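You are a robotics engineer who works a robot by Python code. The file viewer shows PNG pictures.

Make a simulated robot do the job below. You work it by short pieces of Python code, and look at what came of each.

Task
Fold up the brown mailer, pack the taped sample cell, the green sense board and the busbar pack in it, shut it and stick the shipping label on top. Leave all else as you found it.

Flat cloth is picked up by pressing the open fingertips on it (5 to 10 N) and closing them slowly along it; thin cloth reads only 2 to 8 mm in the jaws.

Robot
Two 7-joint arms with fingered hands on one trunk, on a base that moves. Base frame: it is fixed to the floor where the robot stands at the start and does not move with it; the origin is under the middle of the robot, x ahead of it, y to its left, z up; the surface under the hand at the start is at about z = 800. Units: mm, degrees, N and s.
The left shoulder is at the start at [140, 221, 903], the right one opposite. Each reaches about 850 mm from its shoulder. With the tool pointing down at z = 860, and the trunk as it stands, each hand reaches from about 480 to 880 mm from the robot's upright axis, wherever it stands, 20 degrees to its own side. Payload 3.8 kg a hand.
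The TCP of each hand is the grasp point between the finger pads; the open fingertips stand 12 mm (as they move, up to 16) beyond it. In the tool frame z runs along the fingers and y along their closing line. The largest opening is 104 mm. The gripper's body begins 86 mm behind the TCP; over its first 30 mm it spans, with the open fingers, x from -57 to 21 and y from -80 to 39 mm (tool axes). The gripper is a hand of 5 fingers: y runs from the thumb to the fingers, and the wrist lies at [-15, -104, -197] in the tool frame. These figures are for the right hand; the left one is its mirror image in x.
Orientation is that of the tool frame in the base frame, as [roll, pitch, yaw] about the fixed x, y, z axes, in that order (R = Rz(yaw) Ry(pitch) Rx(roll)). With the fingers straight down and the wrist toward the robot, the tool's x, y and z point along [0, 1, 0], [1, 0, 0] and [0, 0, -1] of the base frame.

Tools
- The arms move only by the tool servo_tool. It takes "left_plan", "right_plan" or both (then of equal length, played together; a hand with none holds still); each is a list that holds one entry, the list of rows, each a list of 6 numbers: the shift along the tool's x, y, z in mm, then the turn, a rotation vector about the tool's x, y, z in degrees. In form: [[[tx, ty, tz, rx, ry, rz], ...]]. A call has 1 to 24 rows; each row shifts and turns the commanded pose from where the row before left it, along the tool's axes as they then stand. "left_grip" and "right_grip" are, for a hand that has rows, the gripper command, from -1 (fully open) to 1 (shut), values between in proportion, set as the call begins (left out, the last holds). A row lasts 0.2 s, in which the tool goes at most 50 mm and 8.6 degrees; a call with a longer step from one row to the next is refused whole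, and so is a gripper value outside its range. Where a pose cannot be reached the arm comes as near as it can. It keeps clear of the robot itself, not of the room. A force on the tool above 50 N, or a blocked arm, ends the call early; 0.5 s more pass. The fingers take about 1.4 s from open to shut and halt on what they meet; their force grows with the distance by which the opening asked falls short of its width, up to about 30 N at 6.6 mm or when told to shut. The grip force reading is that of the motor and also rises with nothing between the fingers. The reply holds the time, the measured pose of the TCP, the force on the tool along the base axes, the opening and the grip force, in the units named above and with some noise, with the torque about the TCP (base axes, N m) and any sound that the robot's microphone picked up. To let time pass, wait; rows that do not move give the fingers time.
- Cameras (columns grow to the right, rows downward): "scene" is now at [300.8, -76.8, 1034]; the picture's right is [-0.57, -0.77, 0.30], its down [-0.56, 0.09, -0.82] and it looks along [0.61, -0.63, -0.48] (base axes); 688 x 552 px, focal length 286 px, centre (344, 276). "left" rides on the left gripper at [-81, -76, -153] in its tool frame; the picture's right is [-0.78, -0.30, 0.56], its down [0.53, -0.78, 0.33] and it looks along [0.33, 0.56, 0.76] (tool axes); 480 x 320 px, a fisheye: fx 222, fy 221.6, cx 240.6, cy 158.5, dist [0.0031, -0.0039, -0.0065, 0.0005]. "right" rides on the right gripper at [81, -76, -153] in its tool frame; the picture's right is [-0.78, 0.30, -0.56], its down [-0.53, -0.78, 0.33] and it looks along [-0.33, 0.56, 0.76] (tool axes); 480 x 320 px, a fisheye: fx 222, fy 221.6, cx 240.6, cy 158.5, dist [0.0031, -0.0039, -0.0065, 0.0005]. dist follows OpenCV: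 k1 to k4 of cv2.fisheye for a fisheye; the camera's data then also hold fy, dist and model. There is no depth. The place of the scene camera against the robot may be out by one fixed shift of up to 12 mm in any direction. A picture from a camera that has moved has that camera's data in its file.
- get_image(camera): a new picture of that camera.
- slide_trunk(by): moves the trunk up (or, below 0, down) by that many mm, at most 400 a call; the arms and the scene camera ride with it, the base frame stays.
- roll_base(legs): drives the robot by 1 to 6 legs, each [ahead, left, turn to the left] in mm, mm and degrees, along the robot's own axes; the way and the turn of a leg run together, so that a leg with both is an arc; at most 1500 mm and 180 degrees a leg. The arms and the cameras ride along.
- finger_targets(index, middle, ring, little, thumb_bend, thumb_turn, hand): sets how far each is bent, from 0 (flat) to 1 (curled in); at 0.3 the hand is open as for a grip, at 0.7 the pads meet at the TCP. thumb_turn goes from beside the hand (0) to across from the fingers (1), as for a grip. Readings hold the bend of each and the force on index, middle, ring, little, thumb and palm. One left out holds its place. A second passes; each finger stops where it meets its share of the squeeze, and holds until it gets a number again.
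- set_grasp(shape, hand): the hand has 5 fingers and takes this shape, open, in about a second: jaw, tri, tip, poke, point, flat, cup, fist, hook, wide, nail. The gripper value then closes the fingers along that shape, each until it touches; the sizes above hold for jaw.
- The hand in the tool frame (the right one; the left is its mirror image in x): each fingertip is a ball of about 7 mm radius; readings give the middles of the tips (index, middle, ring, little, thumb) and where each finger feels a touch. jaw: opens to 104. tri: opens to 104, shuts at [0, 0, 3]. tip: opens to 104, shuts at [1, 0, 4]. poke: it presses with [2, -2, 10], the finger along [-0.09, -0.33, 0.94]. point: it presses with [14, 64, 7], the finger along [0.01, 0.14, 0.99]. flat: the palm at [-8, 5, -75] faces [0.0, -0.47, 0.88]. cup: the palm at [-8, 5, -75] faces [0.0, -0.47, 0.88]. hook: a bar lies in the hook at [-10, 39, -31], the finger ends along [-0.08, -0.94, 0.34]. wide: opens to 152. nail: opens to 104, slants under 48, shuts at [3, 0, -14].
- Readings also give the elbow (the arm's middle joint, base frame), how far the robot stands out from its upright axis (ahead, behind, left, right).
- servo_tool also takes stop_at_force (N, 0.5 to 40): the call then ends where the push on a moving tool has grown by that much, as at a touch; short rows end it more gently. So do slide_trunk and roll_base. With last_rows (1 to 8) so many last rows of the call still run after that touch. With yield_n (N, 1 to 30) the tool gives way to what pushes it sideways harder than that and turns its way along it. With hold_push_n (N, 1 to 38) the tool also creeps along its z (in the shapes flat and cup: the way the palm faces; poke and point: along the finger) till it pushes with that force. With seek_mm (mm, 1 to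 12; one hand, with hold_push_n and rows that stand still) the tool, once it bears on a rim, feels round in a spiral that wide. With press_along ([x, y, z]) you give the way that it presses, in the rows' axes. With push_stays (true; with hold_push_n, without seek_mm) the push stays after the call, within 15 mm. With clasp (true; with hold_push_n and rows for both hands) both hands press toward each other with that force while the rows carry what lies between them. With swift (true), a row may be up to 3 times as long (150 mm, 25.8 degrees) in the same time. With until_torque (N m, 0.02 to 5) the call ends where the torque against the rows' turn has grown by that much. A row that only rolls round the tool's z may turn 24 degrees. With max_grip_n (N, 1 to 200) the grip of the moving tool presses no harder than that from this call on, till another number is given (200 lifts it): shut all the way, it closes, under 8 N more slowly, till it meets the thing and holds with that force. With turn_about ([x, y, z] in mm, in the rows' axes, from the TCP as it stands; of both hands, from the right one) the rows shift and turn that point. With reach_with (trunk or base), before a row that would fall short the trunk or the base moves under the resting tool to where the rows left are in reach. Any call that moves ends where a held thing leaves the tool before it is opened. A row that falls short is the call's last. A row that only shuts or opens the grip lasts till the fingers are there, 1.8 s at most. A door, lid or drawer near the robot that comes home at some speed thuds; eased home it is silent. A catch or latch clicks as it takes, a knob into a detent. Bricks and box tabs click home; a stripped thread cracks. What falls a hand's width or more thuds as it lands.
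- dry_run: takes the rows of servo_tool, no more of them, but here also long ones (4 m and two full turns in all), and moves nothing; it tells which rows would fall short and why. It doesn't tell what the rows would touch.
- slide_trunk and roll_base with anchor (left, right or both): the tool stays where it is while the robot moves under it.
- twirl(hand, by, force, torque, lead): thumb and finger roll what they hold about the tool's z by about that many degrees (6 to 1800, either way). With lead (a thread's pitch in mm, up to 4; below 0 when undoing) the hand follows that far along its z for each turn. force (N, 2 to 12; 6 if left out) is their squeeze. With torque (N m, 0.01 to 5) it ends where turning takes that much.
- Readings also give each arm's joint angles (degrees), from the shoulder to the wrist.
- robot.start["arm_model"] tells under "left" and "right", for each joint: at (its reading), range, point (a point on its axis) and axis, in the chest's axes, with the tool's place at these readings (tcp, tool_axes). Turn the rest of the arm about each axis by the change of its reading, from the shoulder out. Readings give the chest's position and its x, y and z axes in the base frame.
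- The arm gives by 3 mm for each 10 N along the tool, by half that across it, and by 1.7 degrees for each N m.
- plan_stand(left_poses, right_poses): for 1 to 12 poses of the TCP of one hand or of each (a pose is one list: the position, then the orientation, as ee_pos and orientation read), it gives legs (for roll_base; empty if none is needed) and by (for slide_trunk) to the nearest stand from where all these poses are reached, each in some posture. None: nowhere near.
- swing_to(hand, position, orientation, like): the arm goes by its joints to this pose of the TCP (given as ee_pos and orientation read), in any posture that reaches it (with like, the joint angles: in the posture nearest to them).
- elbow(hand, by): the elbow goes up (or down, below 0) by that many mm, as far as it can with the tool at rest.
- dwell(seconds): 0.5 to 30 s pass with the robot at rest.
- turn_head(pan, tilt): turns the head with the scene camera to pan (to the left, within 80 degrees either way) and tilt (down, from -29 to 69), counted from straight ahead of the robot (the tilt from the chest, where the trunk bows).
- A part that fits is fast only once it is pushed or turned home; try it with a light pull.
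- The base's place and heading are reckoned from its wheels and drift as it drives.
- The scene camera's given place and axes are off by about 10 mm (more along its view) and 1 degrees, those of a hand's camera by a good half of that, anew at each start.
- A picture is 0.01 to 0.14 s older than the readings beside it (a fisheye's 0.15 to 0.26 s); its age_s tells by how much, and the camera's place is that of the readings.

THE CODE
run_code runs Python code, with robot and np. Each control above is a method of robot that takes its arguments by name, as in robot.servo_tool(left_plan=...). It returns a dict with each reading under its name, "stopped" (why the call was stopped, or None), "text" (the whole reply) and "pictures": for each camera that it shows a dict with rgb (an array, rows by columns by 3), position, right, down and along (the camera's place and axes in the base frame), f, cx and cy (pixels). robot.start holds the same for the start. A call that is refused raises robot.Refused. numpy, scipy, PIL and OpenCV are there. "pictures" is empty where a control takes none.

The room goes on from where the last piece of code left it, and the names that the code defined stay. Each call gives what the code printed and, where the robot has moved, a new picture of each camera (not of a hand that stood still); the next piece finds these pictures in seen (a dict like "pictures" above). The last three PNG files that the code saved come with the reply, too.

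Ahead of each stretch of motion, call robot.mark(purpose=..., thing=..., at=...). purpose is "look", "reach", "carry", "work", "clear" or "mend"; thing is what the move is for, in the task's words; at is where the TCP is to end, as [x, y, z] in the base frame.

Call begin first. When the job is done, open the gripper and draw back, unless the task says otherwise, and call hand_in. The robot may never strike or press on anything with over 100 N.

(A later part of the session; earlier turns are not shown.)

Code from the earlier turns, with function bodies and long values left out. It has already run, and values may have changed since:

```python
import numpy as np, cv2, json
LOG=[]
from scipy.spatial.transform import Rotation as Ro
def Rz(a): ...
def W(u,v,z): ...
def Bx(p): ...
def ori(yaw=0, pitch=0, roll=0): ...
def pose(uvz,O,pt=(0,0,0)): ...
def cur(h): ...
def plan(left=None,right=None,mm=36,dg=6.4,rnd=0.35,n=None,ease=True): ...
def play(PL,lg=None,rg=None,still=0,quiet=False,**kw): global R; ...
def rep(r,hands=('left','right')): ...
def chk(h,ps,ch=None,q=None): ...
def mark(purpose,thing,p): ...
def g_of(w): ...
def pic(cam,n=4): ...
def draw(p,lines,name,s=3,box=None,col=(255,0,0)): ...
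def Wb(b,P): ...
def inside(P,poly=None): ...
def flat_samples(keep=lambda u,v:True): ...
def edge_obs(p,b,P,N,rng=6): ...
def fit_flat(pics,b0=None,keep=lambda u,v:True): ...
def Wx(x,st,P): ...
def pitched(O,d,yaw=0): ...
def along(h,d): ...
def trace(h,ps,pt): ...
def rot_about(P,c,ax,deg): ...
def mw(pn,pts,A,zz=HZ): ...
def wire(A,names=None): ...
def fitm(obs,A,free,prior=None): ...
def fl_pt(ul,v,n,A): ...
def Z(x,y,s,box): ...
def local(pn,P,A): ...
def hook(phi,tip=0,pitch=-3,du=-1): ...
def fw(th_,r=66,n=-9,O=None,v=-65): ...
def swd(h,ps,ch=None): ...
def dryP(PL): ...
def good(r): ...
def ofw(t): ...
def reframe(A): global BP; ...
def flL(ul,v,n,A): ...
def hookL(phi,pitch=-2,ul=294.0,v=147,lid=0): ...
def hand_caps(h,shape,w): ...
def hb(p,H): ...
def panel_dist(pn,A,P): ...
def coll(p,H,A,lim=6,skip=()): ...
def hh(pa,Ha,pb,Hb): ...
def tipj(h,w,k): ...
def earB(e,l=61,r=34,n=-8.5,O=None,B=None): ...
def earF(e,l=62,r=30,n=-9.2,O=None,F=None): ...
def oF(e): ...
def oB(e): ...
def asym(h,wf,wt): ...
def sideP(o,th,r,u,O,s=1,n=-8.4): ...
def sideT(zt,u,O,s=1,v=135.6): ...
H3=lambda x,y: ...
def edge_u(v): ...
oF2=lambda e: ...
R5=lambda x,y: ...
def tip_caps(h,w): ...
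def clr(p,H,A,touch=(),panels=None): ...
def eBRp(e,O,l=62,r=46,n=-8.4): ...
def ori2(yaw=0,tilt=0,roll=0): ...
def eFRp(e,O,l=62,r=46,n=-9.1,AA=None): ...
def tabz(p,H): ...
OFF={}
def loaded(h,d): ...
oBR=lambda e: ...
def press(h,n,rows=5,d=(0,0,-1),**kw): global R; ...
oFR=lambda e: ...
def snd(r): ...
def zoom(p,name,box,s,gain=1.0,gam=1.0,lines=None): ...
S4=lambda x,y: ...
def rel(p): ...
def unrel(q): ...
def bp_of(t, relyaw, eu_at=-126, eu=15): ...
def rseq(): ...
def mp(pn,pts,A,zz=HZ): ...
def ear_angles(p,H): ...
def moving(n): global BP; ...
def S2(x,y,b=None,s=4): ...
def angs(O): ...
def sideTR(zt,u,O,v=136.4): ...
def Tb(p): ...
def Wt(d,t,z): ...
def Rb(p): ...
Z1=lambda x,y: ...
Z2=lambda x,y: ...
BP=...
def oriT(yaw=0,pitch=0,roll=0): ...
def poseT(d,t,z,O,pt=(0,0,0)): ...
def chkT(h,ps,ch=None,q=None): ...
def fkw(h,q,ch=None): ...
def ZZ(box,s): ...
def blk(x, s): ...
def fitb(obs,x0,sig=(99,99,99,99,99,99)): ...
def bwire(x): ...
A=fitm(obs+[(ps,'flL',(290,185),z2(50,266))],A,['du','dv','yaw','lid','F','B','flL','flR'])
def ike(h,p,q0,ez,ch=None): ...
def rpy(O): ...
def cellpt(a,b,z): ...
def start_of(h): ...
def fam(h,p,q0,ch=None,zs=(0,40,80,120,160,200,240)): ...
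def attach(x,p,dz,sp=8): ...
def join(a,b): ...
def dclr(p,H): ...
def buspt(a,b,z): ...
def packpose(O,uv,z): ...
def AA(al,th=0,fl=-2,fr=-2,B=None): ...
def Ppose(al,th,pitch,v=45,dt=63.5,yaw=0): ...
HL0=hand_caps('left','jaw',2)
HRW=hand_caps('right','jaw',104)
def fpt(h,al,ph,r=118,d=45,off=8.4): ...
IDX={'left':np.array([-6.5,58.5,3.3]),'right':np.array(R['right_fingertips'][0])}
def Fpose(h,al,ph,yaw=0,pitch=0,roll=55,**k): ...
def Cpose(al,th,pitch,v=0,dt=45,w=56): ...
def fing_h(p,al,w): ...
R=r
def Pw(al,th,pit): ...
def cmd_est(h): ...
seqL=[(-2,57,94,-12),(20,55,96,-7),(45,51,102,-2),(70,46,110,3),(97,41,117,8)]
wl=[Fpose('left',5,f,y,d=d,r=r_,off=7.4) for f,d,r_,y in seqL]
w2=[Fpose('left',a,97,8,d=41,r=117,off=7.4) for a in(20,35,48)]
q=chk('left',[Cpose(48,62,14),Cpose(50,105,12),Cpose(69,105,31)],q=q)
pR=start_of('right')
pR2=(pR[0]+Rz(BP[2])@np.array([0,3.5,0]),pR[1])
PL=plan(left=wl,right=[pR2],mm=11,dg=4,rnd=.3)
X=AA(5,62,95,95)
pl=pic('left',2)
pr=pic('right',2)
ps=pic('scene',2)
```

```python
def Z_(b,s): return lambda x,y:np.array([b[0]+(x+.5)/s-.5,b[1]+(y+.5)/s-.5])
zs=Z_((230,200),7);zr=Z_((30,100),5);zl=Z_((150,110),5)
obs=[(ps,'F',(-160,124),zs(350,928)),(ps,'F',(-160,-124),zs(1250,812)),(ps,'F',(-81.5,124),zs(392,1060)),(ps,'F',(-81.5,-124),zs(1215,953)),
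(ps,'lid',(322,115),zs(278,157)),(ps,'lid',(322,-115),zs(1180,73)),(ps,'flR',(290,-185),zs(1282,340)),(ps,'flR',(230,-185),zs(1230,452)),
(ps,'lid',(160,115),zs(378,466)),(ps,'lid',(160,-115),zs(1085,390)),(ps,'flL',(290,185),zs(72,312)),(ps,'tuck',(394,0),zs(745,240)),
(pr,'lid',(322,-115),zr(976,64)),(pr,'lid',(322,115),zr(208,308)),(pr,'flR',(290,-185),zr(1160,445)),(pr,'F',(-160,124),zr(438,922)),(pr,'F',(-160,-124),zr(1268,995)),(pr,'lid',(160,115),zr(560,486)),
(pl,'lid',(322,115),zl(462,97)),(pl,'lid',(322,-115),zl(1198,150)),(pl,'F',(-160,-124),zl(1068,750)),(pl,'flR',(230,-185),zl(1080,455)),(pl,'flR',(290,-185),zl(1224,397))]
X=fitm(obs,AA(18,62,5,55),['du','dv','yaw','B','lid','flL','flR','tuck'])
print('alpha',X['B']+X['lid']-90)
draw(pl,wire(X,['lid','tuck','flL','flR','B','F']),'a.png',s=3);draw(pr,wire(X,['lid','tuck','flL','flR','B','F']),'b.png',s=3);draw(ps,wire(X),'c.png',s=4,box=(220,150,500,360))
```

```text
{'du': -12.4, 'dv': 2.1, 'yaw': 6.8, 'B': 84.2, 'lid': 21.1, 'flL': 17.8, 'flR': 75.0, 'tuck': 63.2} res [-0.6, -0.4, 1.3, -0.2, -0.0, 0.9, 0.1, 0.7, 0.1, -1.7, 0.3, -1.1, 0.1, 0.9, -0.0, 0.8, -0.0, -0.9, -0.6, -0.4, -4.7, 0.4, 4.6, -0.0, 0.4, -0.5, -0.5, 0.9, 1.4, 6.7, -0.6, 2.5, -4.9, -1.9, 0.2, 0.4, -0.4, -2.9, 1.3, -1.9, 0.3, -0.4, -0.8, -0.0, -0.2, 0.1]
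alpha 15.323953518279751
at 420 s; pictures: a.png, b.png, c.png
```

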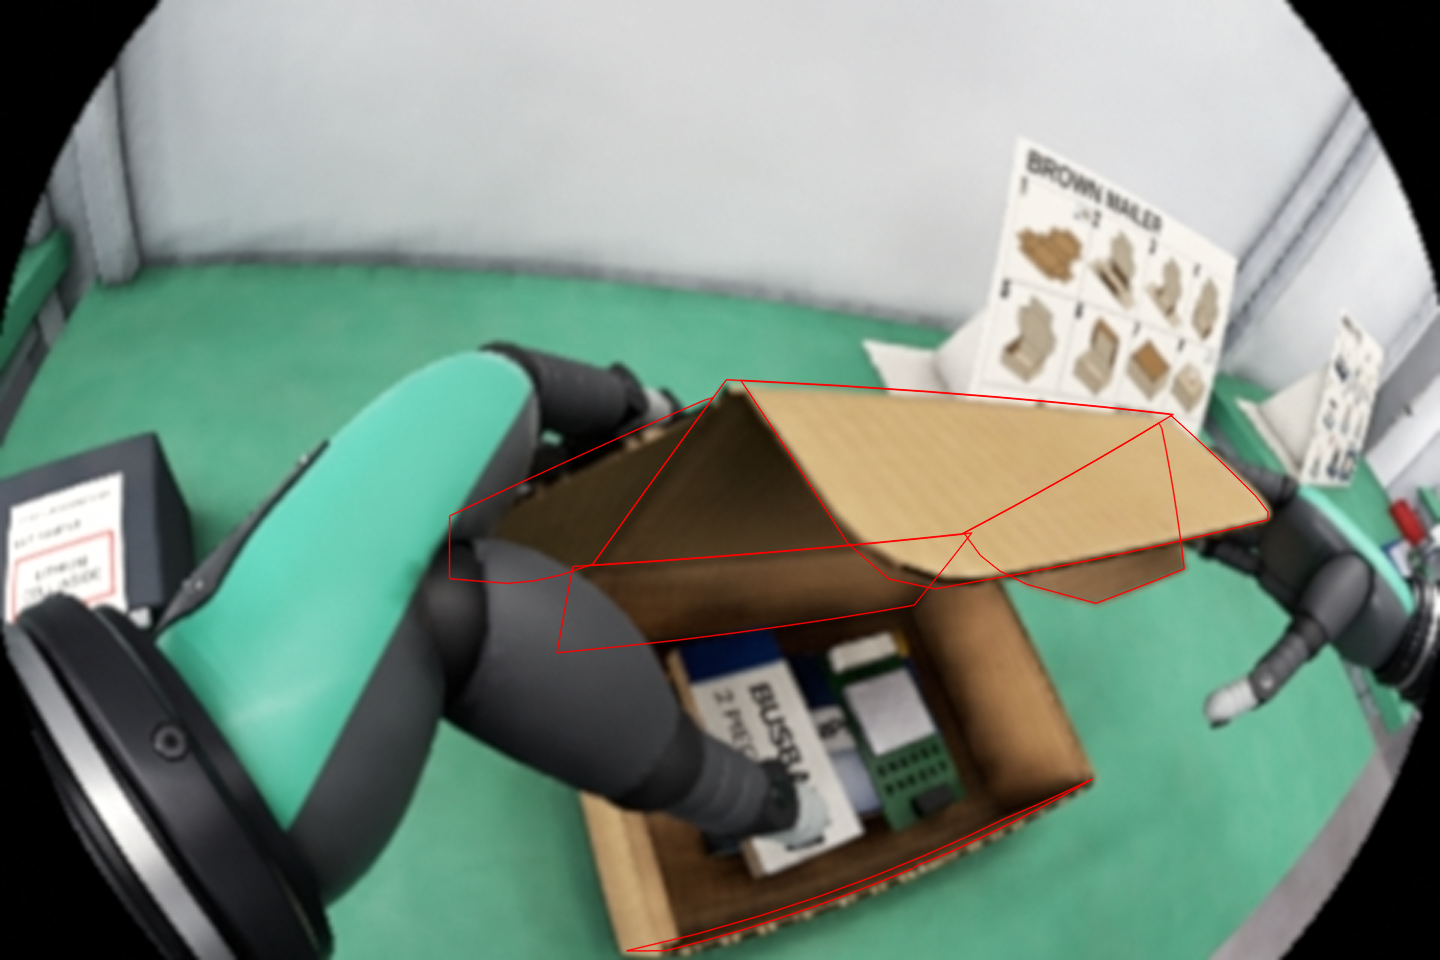

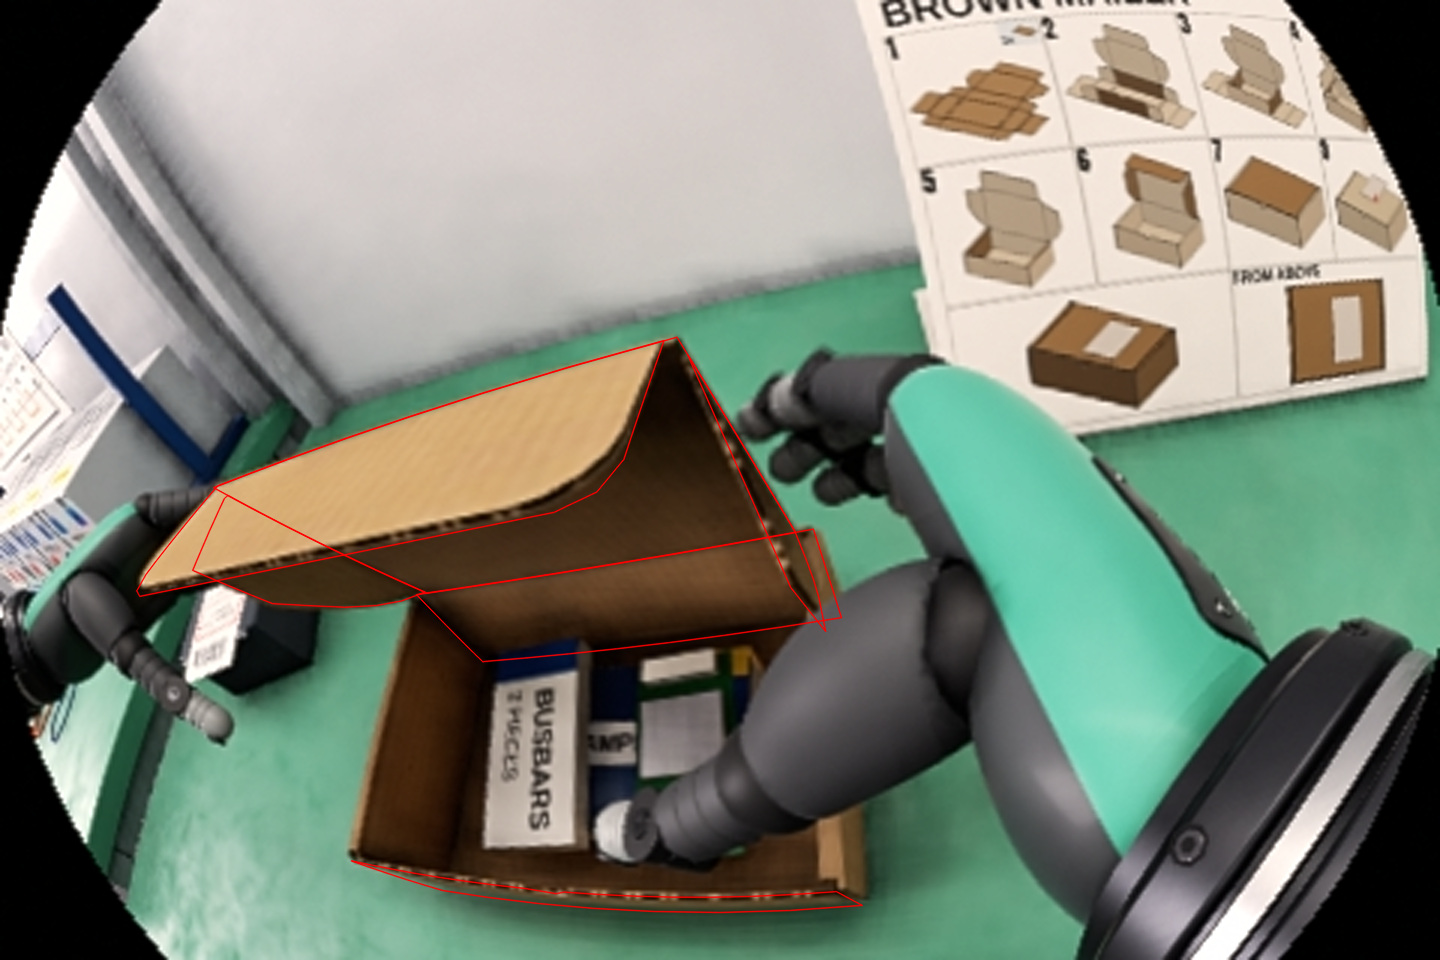

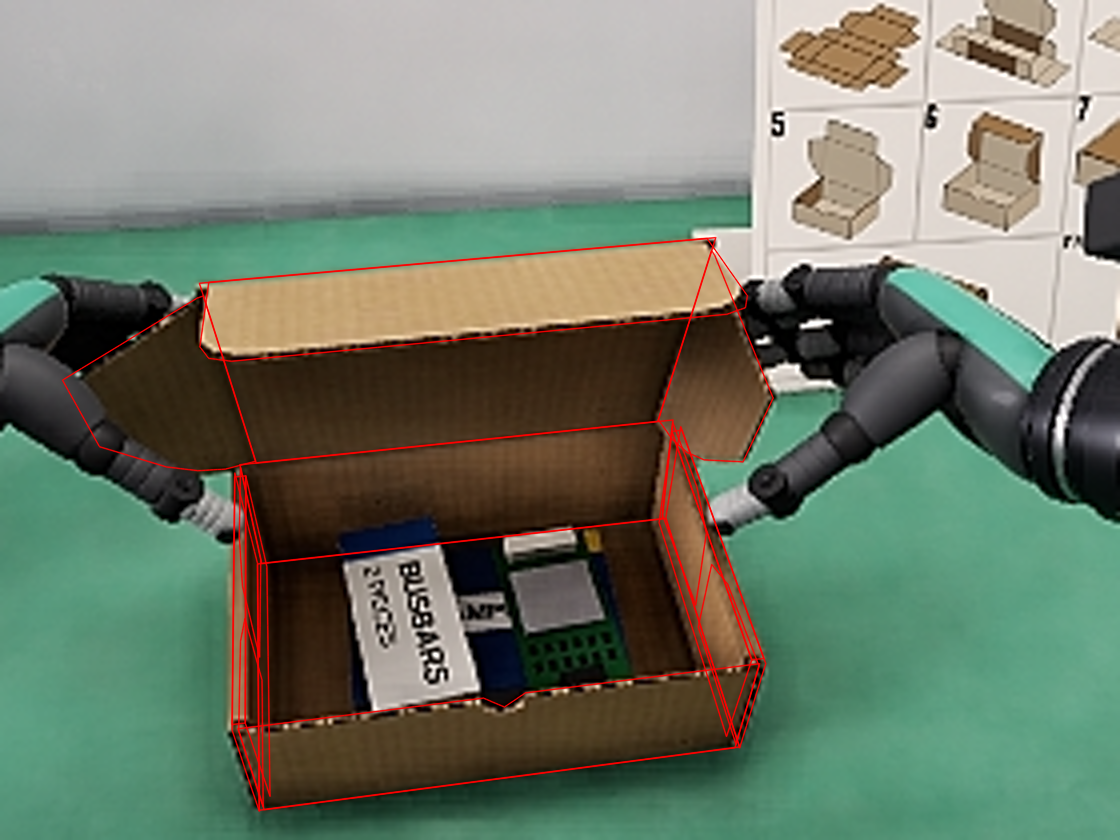

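```python
A.update(X);reframe(A);B0=float(A['B']);print(BP,Tb(W(0,0,0)))
Acur=dict(A)
def lidR(al): return Rz(BP[2])@Ro.from_euler('y',-al,degrees=True).as_matrix()@Rz(BP[2]).T
def Kpose(al,ph,dl,roll=80,r=108,d=57,tilt=None):
    # left pinch on the left flap; orientation given in the lid's frame
    p=mp('flL',[(160+r,115+d)],AA(al,0,ph,ph))[0]
    return pose(p,lidR(al if tilt is None else tilt)@ori(dl,0,-roll),pt=(0,-1.5,3.3))
print(angs(cur('left')[1]),angs(cur('right')[1]),Bx(cur('left')[0]),Bx(cur('right')[0]))
for roll in(65,80):
    sq=[(12,8,25,5),(12,20,48,5),(11,45,62,5),(10,70,70,5),(10,95,76,5),(20,95,76,10),(29,93,76,15)]
    ps_=[Kpose(a,f,dl,roll,tilt=t) for a,f,dl,t in sq]
    print('roll',roll);chk('left',ps_)
    for (a,f,dl,t),p in zip(sq,ps_): print('   ',Bx(p[0]).round(),coll(p,HL0,AA(a,63,f,90),lim=14,skip=('flL',)),'|',coll(p,HL0,AA(a,63,f,90),lim=-1.5))
    print(dryP(plan(left=ps_,mm=20,dg=6)))
```

```text
[ 462.61 -521.61   -5.09] [269.56  -8.97   0.  ]
[  1.39  -0.1  -54.8 ] [-16.51   0.5   54.9 ] [  8.73 113.83 188.5 ] [ -19.84 -111.09  188.8 ]
roll 65
left err 0.1 [ 31.  74. -59. 121. -28. -30. 170.] elb [-315.  539.  349.] wr [-119.  298.  239.]
left err 0.0 [ 27.  62. -60. 127. -27. -66. 166.] elb [-304.  510.  297.] wr [-166.  218.  233.]
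left err 0.0 [ 26.  49. -61. 127. -33. -87. 163.] elb [-294.  465.  245.] wr [-191.  153.  230.]
left err 0.0 [ 27.  38. -63. 123. -38. -99. 162.] elb [-286.  419.  214.] wr [-199.  102.  229.]
left err 0.0 [  28.   29.  -65.  117.  -42. -106.  161.] elb [-277.  374.  196.] wr [-198.   56.  229.]
left err 0.0 [  26.   29.  -69.  115.  -48. -106.  167.] elb [-287.  377.  192.] wr [-217.   56.  195.]
left err 0.0 [  19.   28.  -66.  112.  -59. -101.  170.] elb [-318.  375.  177.] wr [-231.   58.  161.]
    [ 59. 175. 185.]  | flL-middleT:-2 flL-ringT:-4 flL-thumbT:-2
    [ 47. 172. 182.]  | flL-middleT:-3 flL-ringT:-3 flL-thumbT:-2
    [ 27. 158. 179.]  | flL-ringT:-2 flL-thumbT:-2
    [ 16. 137. 177.]  | flL-thumbT:-2
    [ 12. 112. 177.]  | flL-thumbT:-2
    [ -4. 112. 162.]  | flL-thumbT:-2
    [-16. 114. 147.]  | flL-thumbT:-2
16 rows; every row is in reach
left shoulder-wrist 327 398; 
True
roll 80
left err 0.1 [ -7.  47. -15. 114. -47.  -9. 170.] elb [-394.  486.  229.] wr [-120.  309.  188.]
left err 0.0 [-11.  32. -19. 121. -55. -36. 161.] elb [-431.  428.  182.] wr [-171.  226.  182.]
left err 0.0 [-11.  19. -26. 120. -69. -51. 161.] elb [-450.  368.  157.] wr [-197.  158.  178.]
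left err 0.0 [ -9.  11. -31. 117. -78. -60. 162.] elb [-451.  324.  147.] wr [-206.  106.  177.]
left err 0.0 [ -6.   3. -34. 111. -84. -67. 162.] elb [-444.  283.  143.] wr [-205.   59.  177.]
left err 5.3 [ -8.   5. -36. 109. -90. -69. 170.] elb [-451.  294.  144.] wr [-220.   59.  150.]
left err 24.0 [ -8.   8. -39. 108. -90. -72. 170.] elb [-449.  307.  144.] wr [-231.   60.  140.]
    [ 59. 175. 184.]  | flL-ringT:-5 flL-thumbT:-2
    [ 46. 172. 181.]  | flL-middleT:-2 flL-ringT:-7 flL-thumbT:-2
    [ 27. 158. 178.]  | flL-ringT:-4 flL-thumbT:-2
    [ 15. 137. 177.]  | flL-thumbT:-2
    [ 12. 112. 176.]  | flL-thumbT:-2
    [ -4. 112. 161.]  | flL-thumbT:-2
    [-16. 114. 146.] oL-littleT:14 aL-littleT:14 | flL-thumbT:-2
17 rows; left hand would fall short: row 16, 17 (row 16: joint 7 at its end (1 is at the shoulder); short by 6.0 mm and 2.0 degrees; another posture of the arm reaches the last pose; with reach_with the robot looks for a place from which the rows are in reach)
left shoulder-wrist 353 435; 
False
at 424 s; pictures: scene
```

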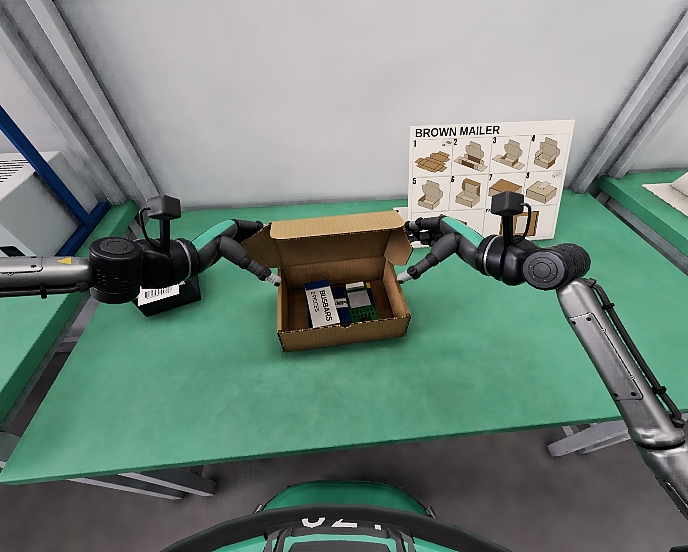

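```python
IDX['right']=np.array([6,61.5,1.8])
RL=58
sq=[(12,8,14,0),(12,20,42,0),(11,45,62,0),(10,70,72,0),(10,95,80,0),(20,95,80,4),(29,93,80,10)]
ps_=[Kpose(a,f,dl,RL,tilt=t,d=52) for a,f,dl,t in sq]
chk('left',ps_)
for (a,f,dl,t),p in zip(sq,ps_): print('   ',Bx(p[0]).round(),coll(p,HL0,AA(a,63,f,90),lim=16,skip=('flL',)),'|',coll(p,HL0,AA(a,63,f,90),lim=-1.5))
pk=ps_[0]
prw=Fpose('right',10,72,12,d=44,r=119,off=13)
print(Bx(prw[0]),coll(prw,HRW,AA(10,63,8,74),lim=10),coll(prw,HRW,Acur,lim=10))
PL=plan(left=[pk],right=[prw],mm=16,dg=4)
for i,p in enumerate(PL['left']): print(Bx(p[0]).round(),coll(p,hand_caps('left','jaw',max(50,97-15*(i+1))),Acur,lim=3),'|',coll(p,hand_caps('left','jaw',max(50,97-15*(i+1))),AA(11,63,5,74),lim=3),'||',coll(PL['right'][i],HRW,AA(11,63,5,74),lim=3))
print(dryP(plan(left=ps_,mm=20,dg=6)))
```

```text
left err 0.0 [ 102.   74. -128.  118.  -14.  -18.  170.] elb [-274.  534.  432.] wr [-83. 314. 277.]
left err 0.0 [  81.   68. -109.  129.   -5.  -63.  170.] elb [-249.  515.  397.] wr [-146.  227.  275.]
left err 0.0 [ 61.  53. -89. 128.  -5. -96. 170.] elb [-220.  466.  328.] wr [-173.  144.  272.]
left err 0.0 [  55.   41.  -83.  123.   -7. -111.  170.] elb [-206.  418.  289.] wr [-179.   90.  271.]
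left err 0.0 [  30.   23.  -58.  116.  -33. -113.  150.] elb [-268.  346.  193.] wr [-174.   40.  270.]
left err 0.0 [  27.   24.  -62.  116.  -38. -112.  155.] elb [-280.  354.  188.] wr [-195.   40.  243.]
left err 0.0 [  25.   26.  -66.  114.  -45. -110.  162.] elb [-291.  361.  184.] wr [-215.   42.  207.]
    [ 61. 170. 185.]  | flL-middleT:-2 flL-ringT:-5 flL-thumbT:-2
    [ 49. 167. 183.]  | flL-middleT:-3 flL-ringT:-4 flL-thumbT:-2
    [ 31. 154. 180.]  | flL-middleT:-2 flL-ringT:-4 flL-thumbT:-2
    [ 20. 135. 179.]  | flL-thumbT:-2
    [ 17. 112. 178.]  | flL-thumbT:-2
    [  1. 112. 165.]  | flL-thumbT:-2
    [-11. 114. 150.]  | flL-thumbT:-2
[ -29.65 -132.98  185.94] flR-indexT:3 flR-indexT:7
[ 17. 122. 188.] lid-indexT:-2 flL-index:3 flL-indexT:-2 flL-littleT:1 flL-middle:2 flL-middleT:-3 flL-ring:2 flL-ringT:-3 | lid-indexT:-4 flL-index:-9 flL-indexT:-8 flL-little:-5 flL-littleT:-4 flL-middle:-7 flL-middleT:-6 flL-ring:-5 flL-ringT:-4 || flR-index:2 flR-indexT:-8 flR-middleT:-0
[ 28. 135. 187.]  | flL-index:-4 flL-indexT:-6 flL-little:-8 flL-littleT:-7 flL-middle:-10 flL-middleT:-8 flL-ring:-9 flL-ringT:-8 || flR-indexT:-5 flR-middleT:3
[ 41. 149. 186.]  | flL-indexT:1 flL-littleT:-4 flL-middle:1 flL-middleT:-2 flL-ring:-2 flL-ringT:-6 || flR-indexT:-1
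[ 53. 161. 186.]  |  || flR-indexT:2
[ 61. 170. 185.]  |  || 
17 rows; every row is in reach
left shoulder-wrist 317 386; 
True
at 426 s; pictures: scene
```

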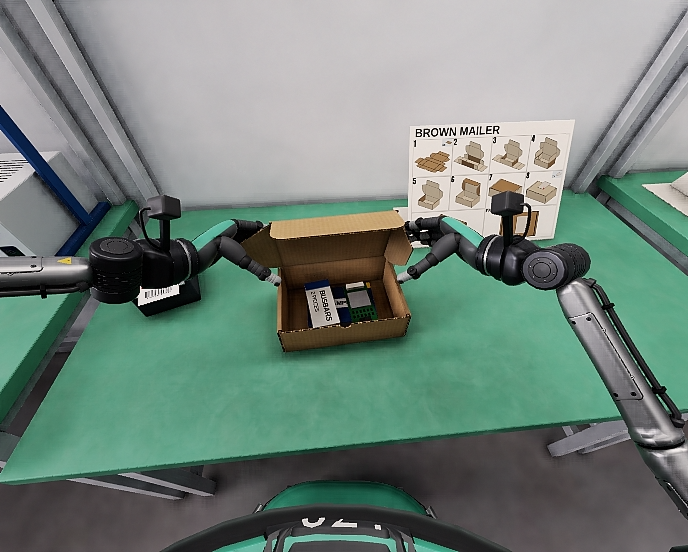

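```python
RL=61
pk=Kpose(11.5,7,13,RL,tilt=1,d=52)
OFF['left']=(R,cmd_est('left'));OFF['right']=(R,cmd_est('right'))
PL=plan(left=[pk],right=[prw],mm=16,dg=4)
mark('mend','brown mailer: left flap of the lid',pk)
r=play(PL,lg=g_of(64),still=1)
pl=pic('left',2);pr=pic('right',2);ps=pic('scene',2);X=AA(11.5,63,7,74)
draw(pl,wire(X,['lid','tuck','flL','flR','B','F']),'a.png',s=3);draw(pr,wire(X,['lid','tuck','flL','flR','B','F']),'b.png',s=3);draw(ps,wire(X),'c.png',s=4,box=(220,150,500,360))
```

```text
left err [2.1 0.3]; right err [1.8 0.2]; 
t 427.7 stopped: None
left uvz [ 60.8 168.6 185. ] F [ 0.1  0.1 -0.5] T [0.02, 0.01, -0.01] w 63.0 ff [0.0, 0.1, 0.0, 0.0, 0.0, 0.0] q [86, 77, -111, 117, -21, -16, 173] elb [-285.  539.  405.]
   index [ 99.6 170.1 188.7] mid [ 98.1 178.8 174.7] thumb [ 22.1 156.7 182.4]
right uvz [ -28.9 -131.7  187. ] F [-0.2 -0.1 -0.5] T [-0.01, 0.01, -0.02] w 111.1 ff [0.5, 0.1, 0.1, 0.0, 0.0, 0.0] q [5, 33, -5, 118, 63, -55, 39] elb [-477. -321.  189.]
   index [  32.4 -139.9  190.6] mid [  31.2 -149.4  176.8] thumb [ -89.9 -118.4  187.9]
  * right_touch [[7.4, 58.2, 4.0], None, None, None, None]
  * left joints allow a turn about the tool's z of [0.0, 0.0]
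  * right joints allow a turn about the tool's z of [140.0, -190.0]
  * stops so far 1, the hardest at 56 N
at 428 s; pictures: scene, right, left, a.png, b.png, c.png
```

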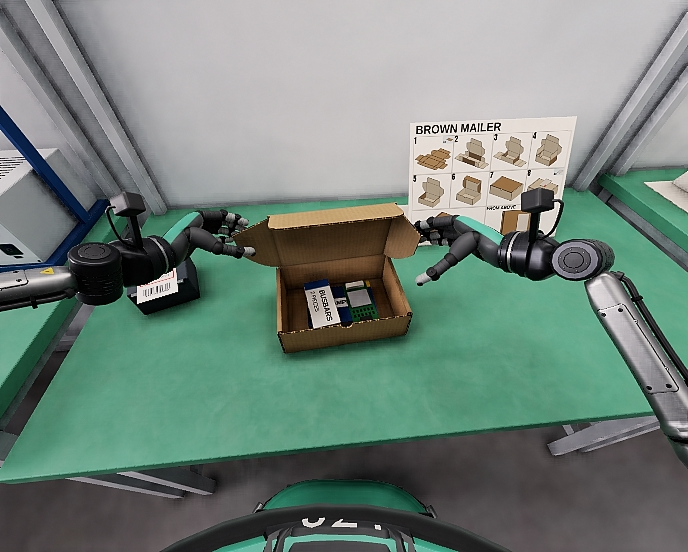

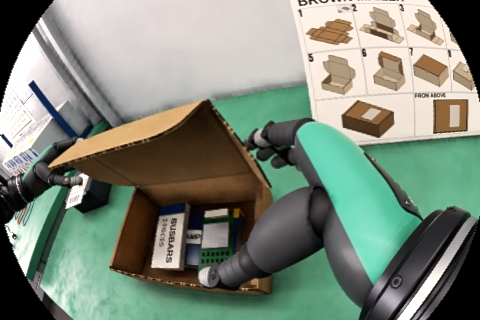

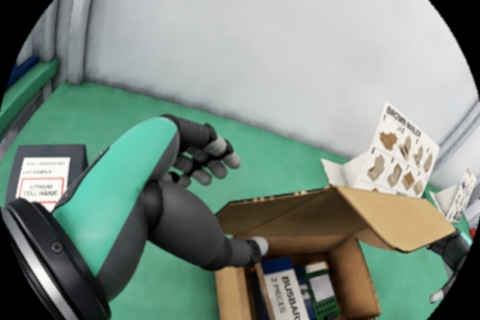

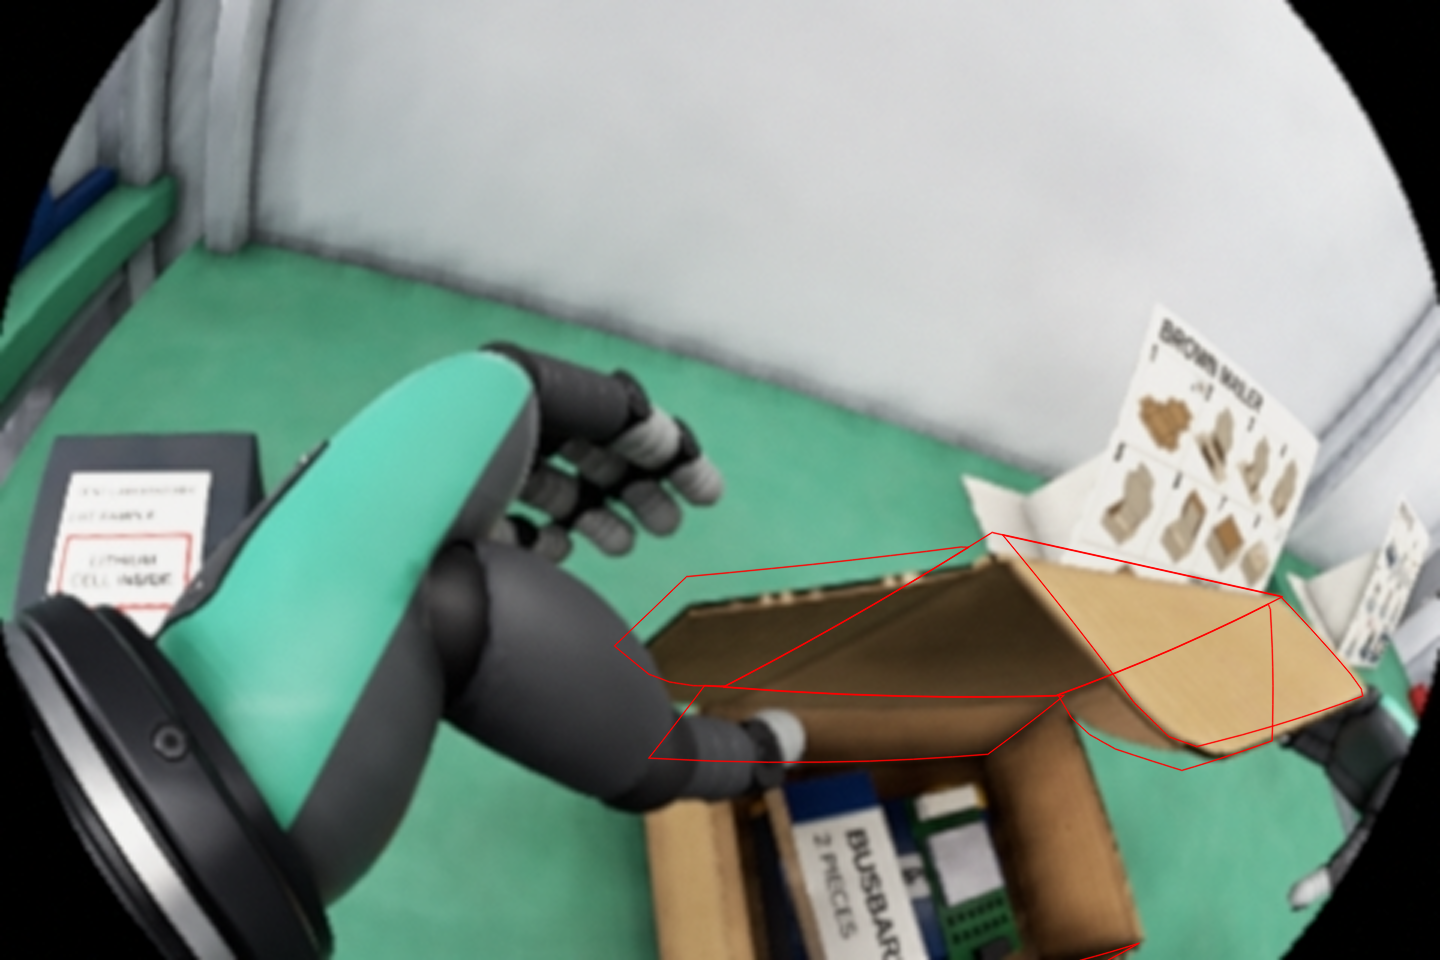

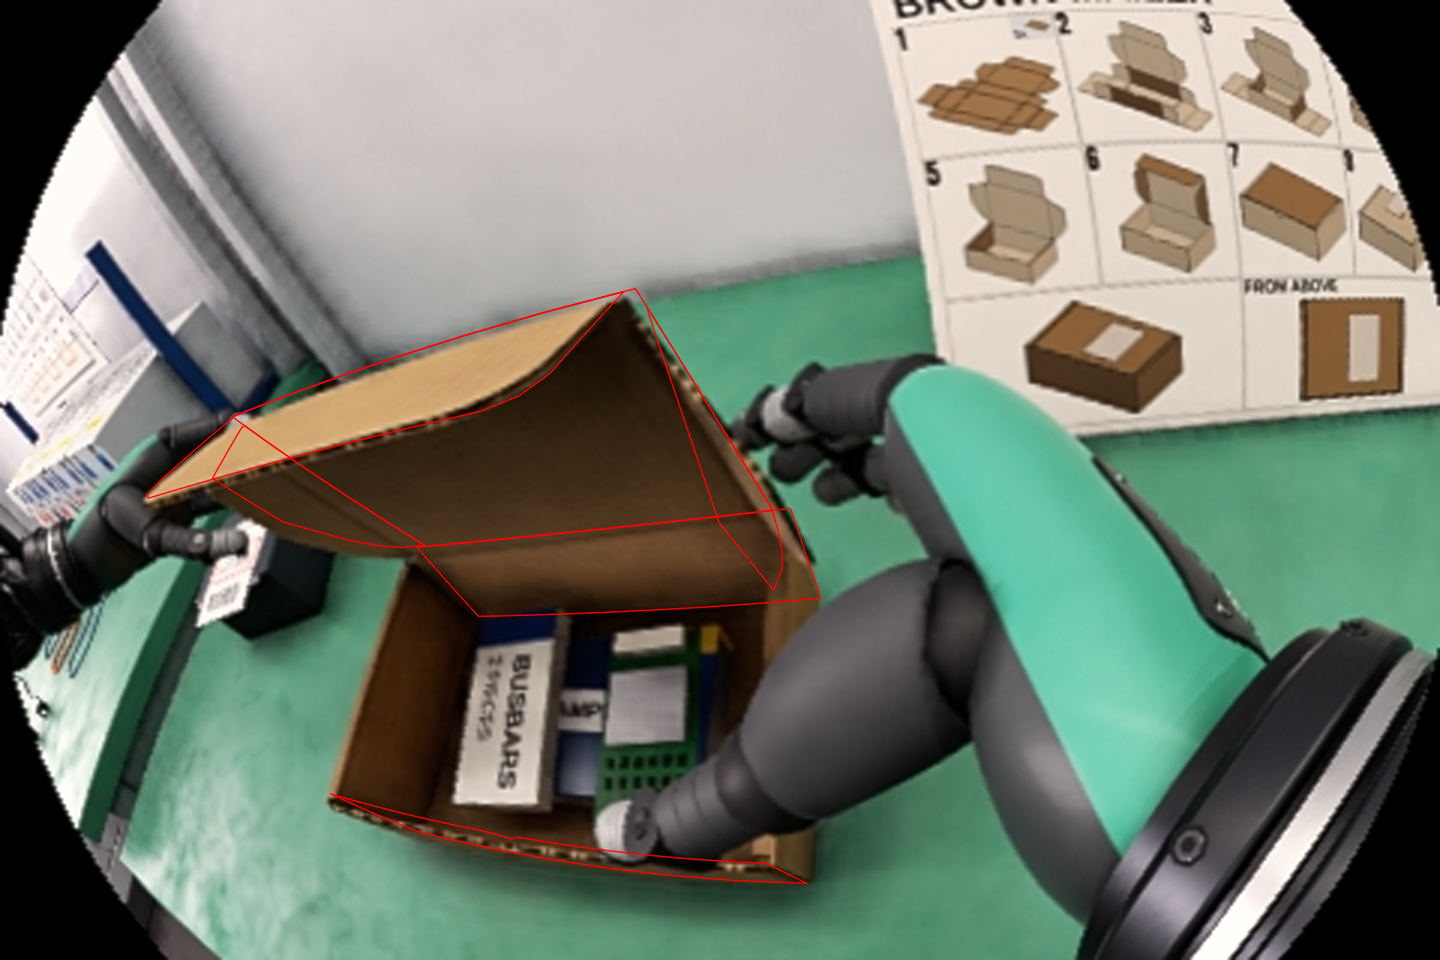

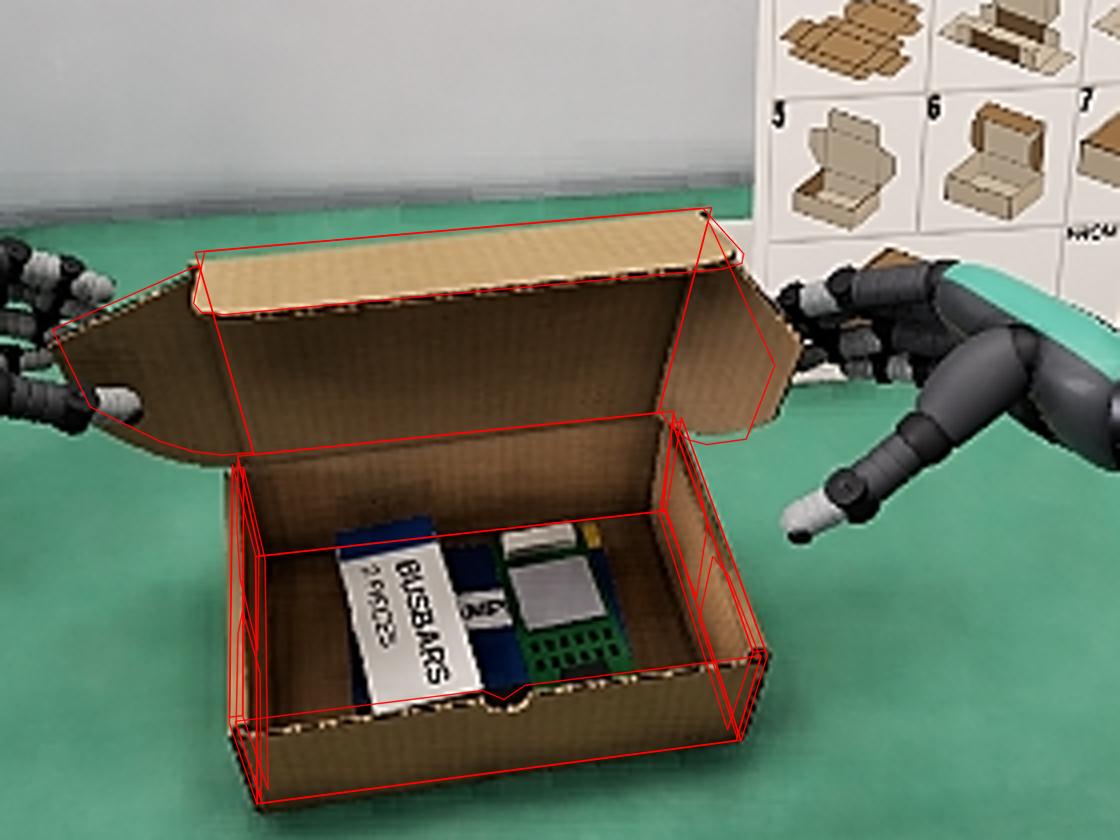

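```python
zs=Z_((220,150),4);z3=Z_((0,0),3)
obs=[(ps,'F',(-160,124),zs(240,731)),(ps,'F',(-160,-124),zs(757,656)),(ps,'F',(-81.5,124),zs(263,808)),(ps,'F',(-81.5,-124),zs(739,739)),
(ps,'lid',(322,115),zs(194,263)),(ps,'lid',(322,-115),zs(706,211)),(ps,'flR',(290,-185),zs(800,345)),(ps,'flR',(230,-185),zs(774,421)),
(ps,'lid',(160,115),zs(252,467)),(ps,'lid',(160,-115),zs(659,414)),(ps,'tuck',(394,0),zs(475,289)),
(pr,'lid',(322,-115),z3(629,294)),(pr,'F',(-160,124),z3(331,803)),(pr,'F',(-160,-124),z3(800,878)),(pr,'lid',(160,115),z3(424,553)),
(pl,'lid',(322,115),z3(994,554)),(pl,'lid',(322,-115),z3(1284,598)),(pl,'F',(-160,-124),z3(1139,941)),(pl,'flL',(290,185),z3(690,609))]
X=fitm(obs,AA(11,63,8,62),['du','dv','yaw','lid','flL','flR','tuck'])
print('alpha',X['B']+X['lid']-90)
draw(pl,wire(X,['lid','tuck','flL','flR','B','F']),'a.png',s=3);draw(ps,wire(X),'c.png',s=4,box=(220,150,500,360))
```

```text
{'du': -3.0, 'dv': -0.1, 'yaw': 1.2, 'lid': 17.7, 'flL': 8.0, 'flR': 58.8, 'tuck': 59.7} res [-0.3, 0.0, 1.9, -0.1, 0.6, 1.0, 0.0, 0.3, -0.5, -0.4, 0.9, -0.3, 1.7, 1.2, 0.1, 0.7, -0.4, -1.4, -0.9, -0.2, 1.4, -0.1, 0.7, -0.5, -0.4, -0.0, -9.9, -4.7, -0.8, -0.0, 1.0, -0.5, -0.5, 0.4, 0.4, 0.5, -1.6, 0.1]
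alpha 11.88734312638195
at 428 s; pictures: a.png, c.png
```

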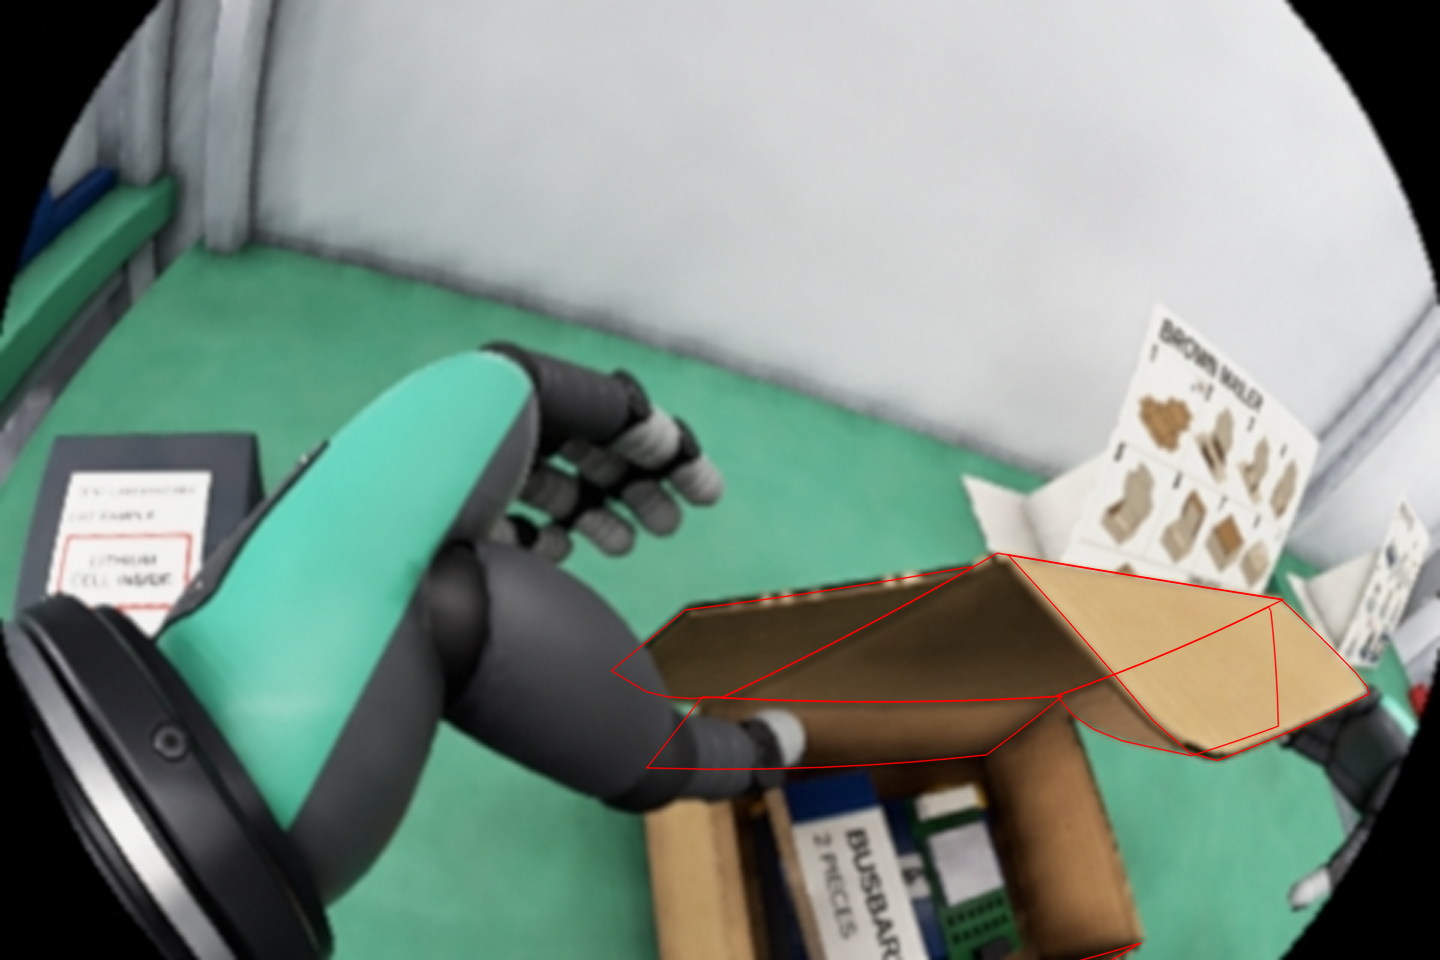

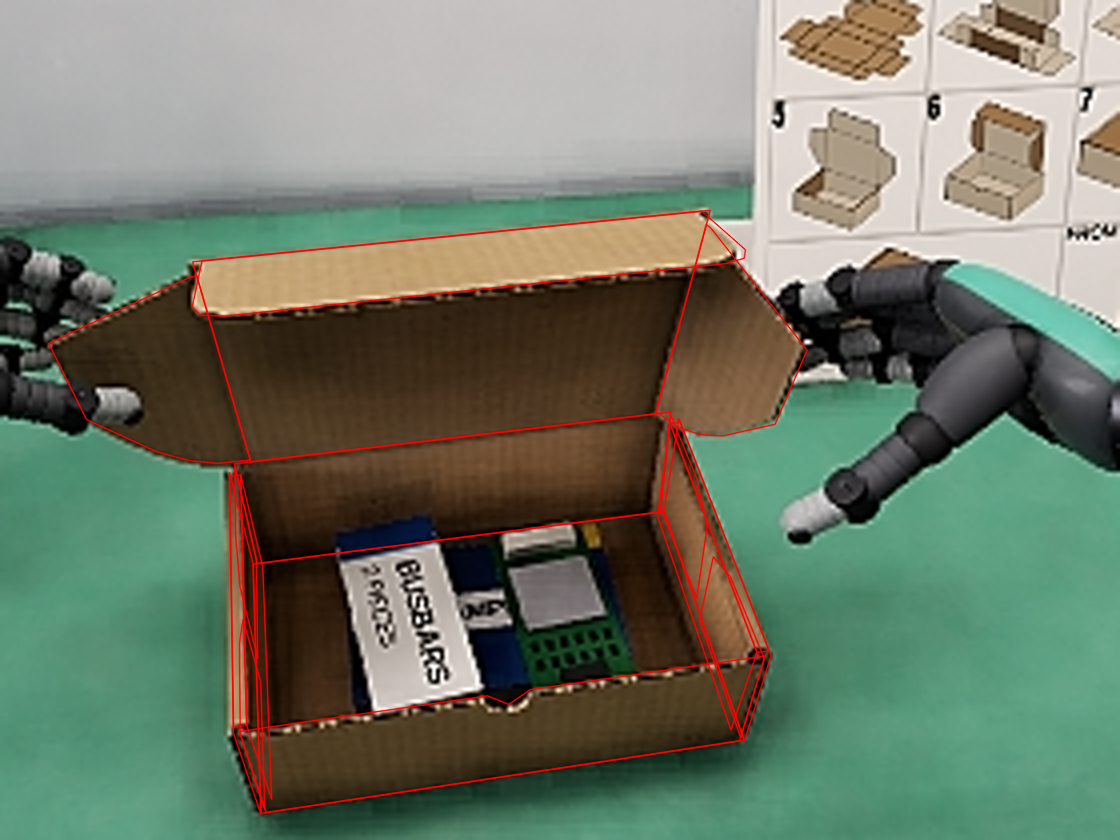

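```python
A.update(X);reframe(A);print(BP)
pk=Kpose(11.9,8,14,60,tilt=0,d=52);print(Bx(cur('left')[0]),Bx(pk[0]))
PL=plan(left=[pk],mm=3,dg=2,ease=False);PL['left']+=[pk]*(7-len(PL['left']))
mark('reach','brown mailer: left flap of the lid',pk)
r=play(PL,lg=1,max_grip_n=22)
sq=[(12,16,34,0),(11.5,30,50,0),(11,45,61,0)]
w1=[Kpose(a,f,dl,60,tilt=t,d=52) for a,f,dl,t in sq]
sq=[(10,70,71,0),(10,97,77,0)]
w2=[Kpose(a,f,dl,62,tilt=t,d=52) for a,f,dl,t in sq]
print(dryP(plan(left=w1+w2,mm=10,dg=5,ease=False)))
```

```text
[ 459.64 -521.47   -3.88]
[ 67.29 167.32 185.  ] [ 60.86 169.63 185.03]
left err [1.9 0.1]; 
t 429.6 stopped: None
left uvz [ 61.  168.8 186.7] F [ 0.3 -0.2  0.1] T [0.03, -0.04, -0.02] w 15.4 ff [0.0, 0.1, 0.1, 0.0, 0.0, 0.0] q [84, 78, -109, 120, -11, -19, 164] elb [-277.  546.  407.]
   index [ 77.1 166.1 189.7] mid [ 71.8 173.6 175.3] thumb [ 45.7 161.3 186.1]
  * left_mean force [-0.14, 0.11, 0.12]
  * right_mean force [0.07, -0.66, 0.4]
  * right_touch [[8.2, 56.3, 5.2], None, None, None, None]
  * left joints allow a turn about the tool's z of [10.0, -170.0]
  * stops so far 1, the hardest at 56 N
14 rows; every row is in reach
left shoulder-wrist 311 372; 
True
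at 430 s; pictures: scene, left
```

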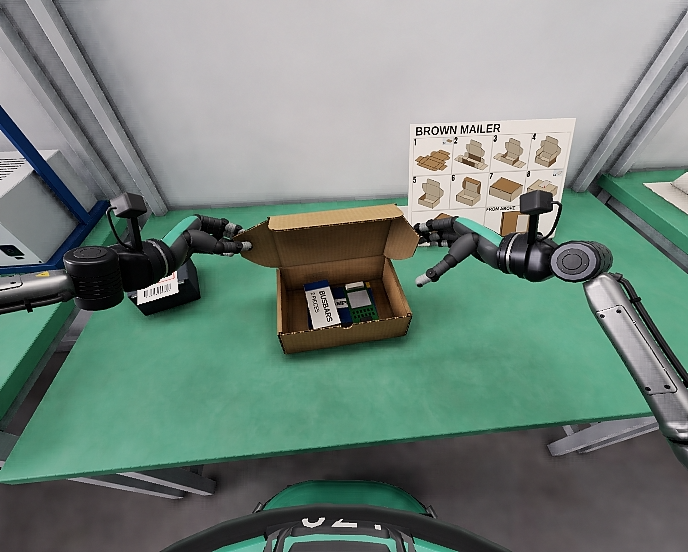

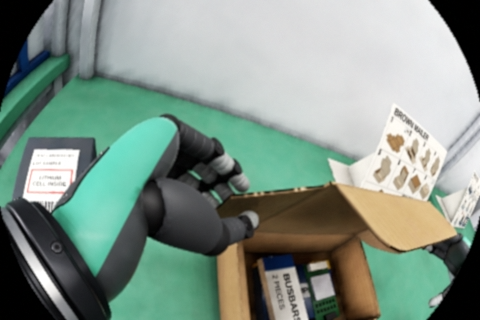

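```python
r=robot.servo_tool(left_plan=[[[0]*6]],left_grip=1);R=r;LOG.append(r);rep(r,['left'])
if r['left_width']<4 and r['left_finger forces'][4]>8:
    OFF['left']=(R,cmd_est('left'))
    mark('work','brown mailer: fold the left flap of the lid',w2[-1])
    r=play(plan(left=w1,mm=9,dg=5,ease=False),still=2)
    pl=pic('left',2);ps=pic('scene',2);X=AA(11,60,45,60)
    draw(pl,wire(X,['lid','tuck','flL','flR','B','F']),'a.png',s=3);draw(ps,wire(X),'c.png',s=4,box=(220,150,500,360))
```

```text
t 430.7 stopped: None
left uvz [ 60.7 167.4 186.3] F [-0.1 -1.8  0.5] T [0.06, -0.08, -0.02] w 1.3 ff [4.7, 6.9, 1.6, 0.0, 13.2, 0.1] q [84, 78, -109, 120, -12, -19, 164] elb [-275.  547.  411.]
   index [ 64.8 164.1 190.1] mid [ 66.4 170.5 174.8] thumb [ 52.2 162.2 184.7]
  * left_mean force [0.03, 0.16, 0.08]
  * left_touch [[-4.2, -2.7, 2.1], [11.5, 0.7, 4.7], [28.2, 4.4, 0.0], None, [-1.1, -3.5, 2.6]]
  * right_mean force [0.06, -0.64, -0.24]
  * right_touch [[8.3, 57.7, 5.2], None, None, None, None]
  * left joints allow a turn about the tool's z of [10.0, -170.0]
  * stops so far 1, the hardest at 56 N
left err [1.8 0.3]; 
t 433.4 stopped: None
left uvz [ 31.2 155.8 181. ] F [-0.4 -0.4  3. ] T [0.07, -0.06, -0.13] w 0.5 ff [8.1, 9.3, 3.2, 0.1, 20.2, 0.0] q [60, 54, -90, 130, -8, -96, 172] elb [-210.  473.  328.]
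   index [ 36.1 156.2 184.3] mid [ 34.2 161.1 171.1] thumb [ 28.2 148.1 179.9]
  * left_mean force [-0.63, 0.18, 3.49]
  * left_touch [[-4.6, -0.4, 0.3], [9.7, 2.1, 3.8], [26.6, 6.2, 2.8], None, [-0.9, -3.6, 2.8]]
  * right_mean force [0.47, -0.49, -0.24]
  * right_touch [[9.3, 56.7, 4.5], None, None, None, None]
  * left joints allow a turn about the tool's z of [180.0, -100.0]
  * stops so far 1, the hardest at 56 N
at 433 s; pictures: scene, left, a.png, c.png
```

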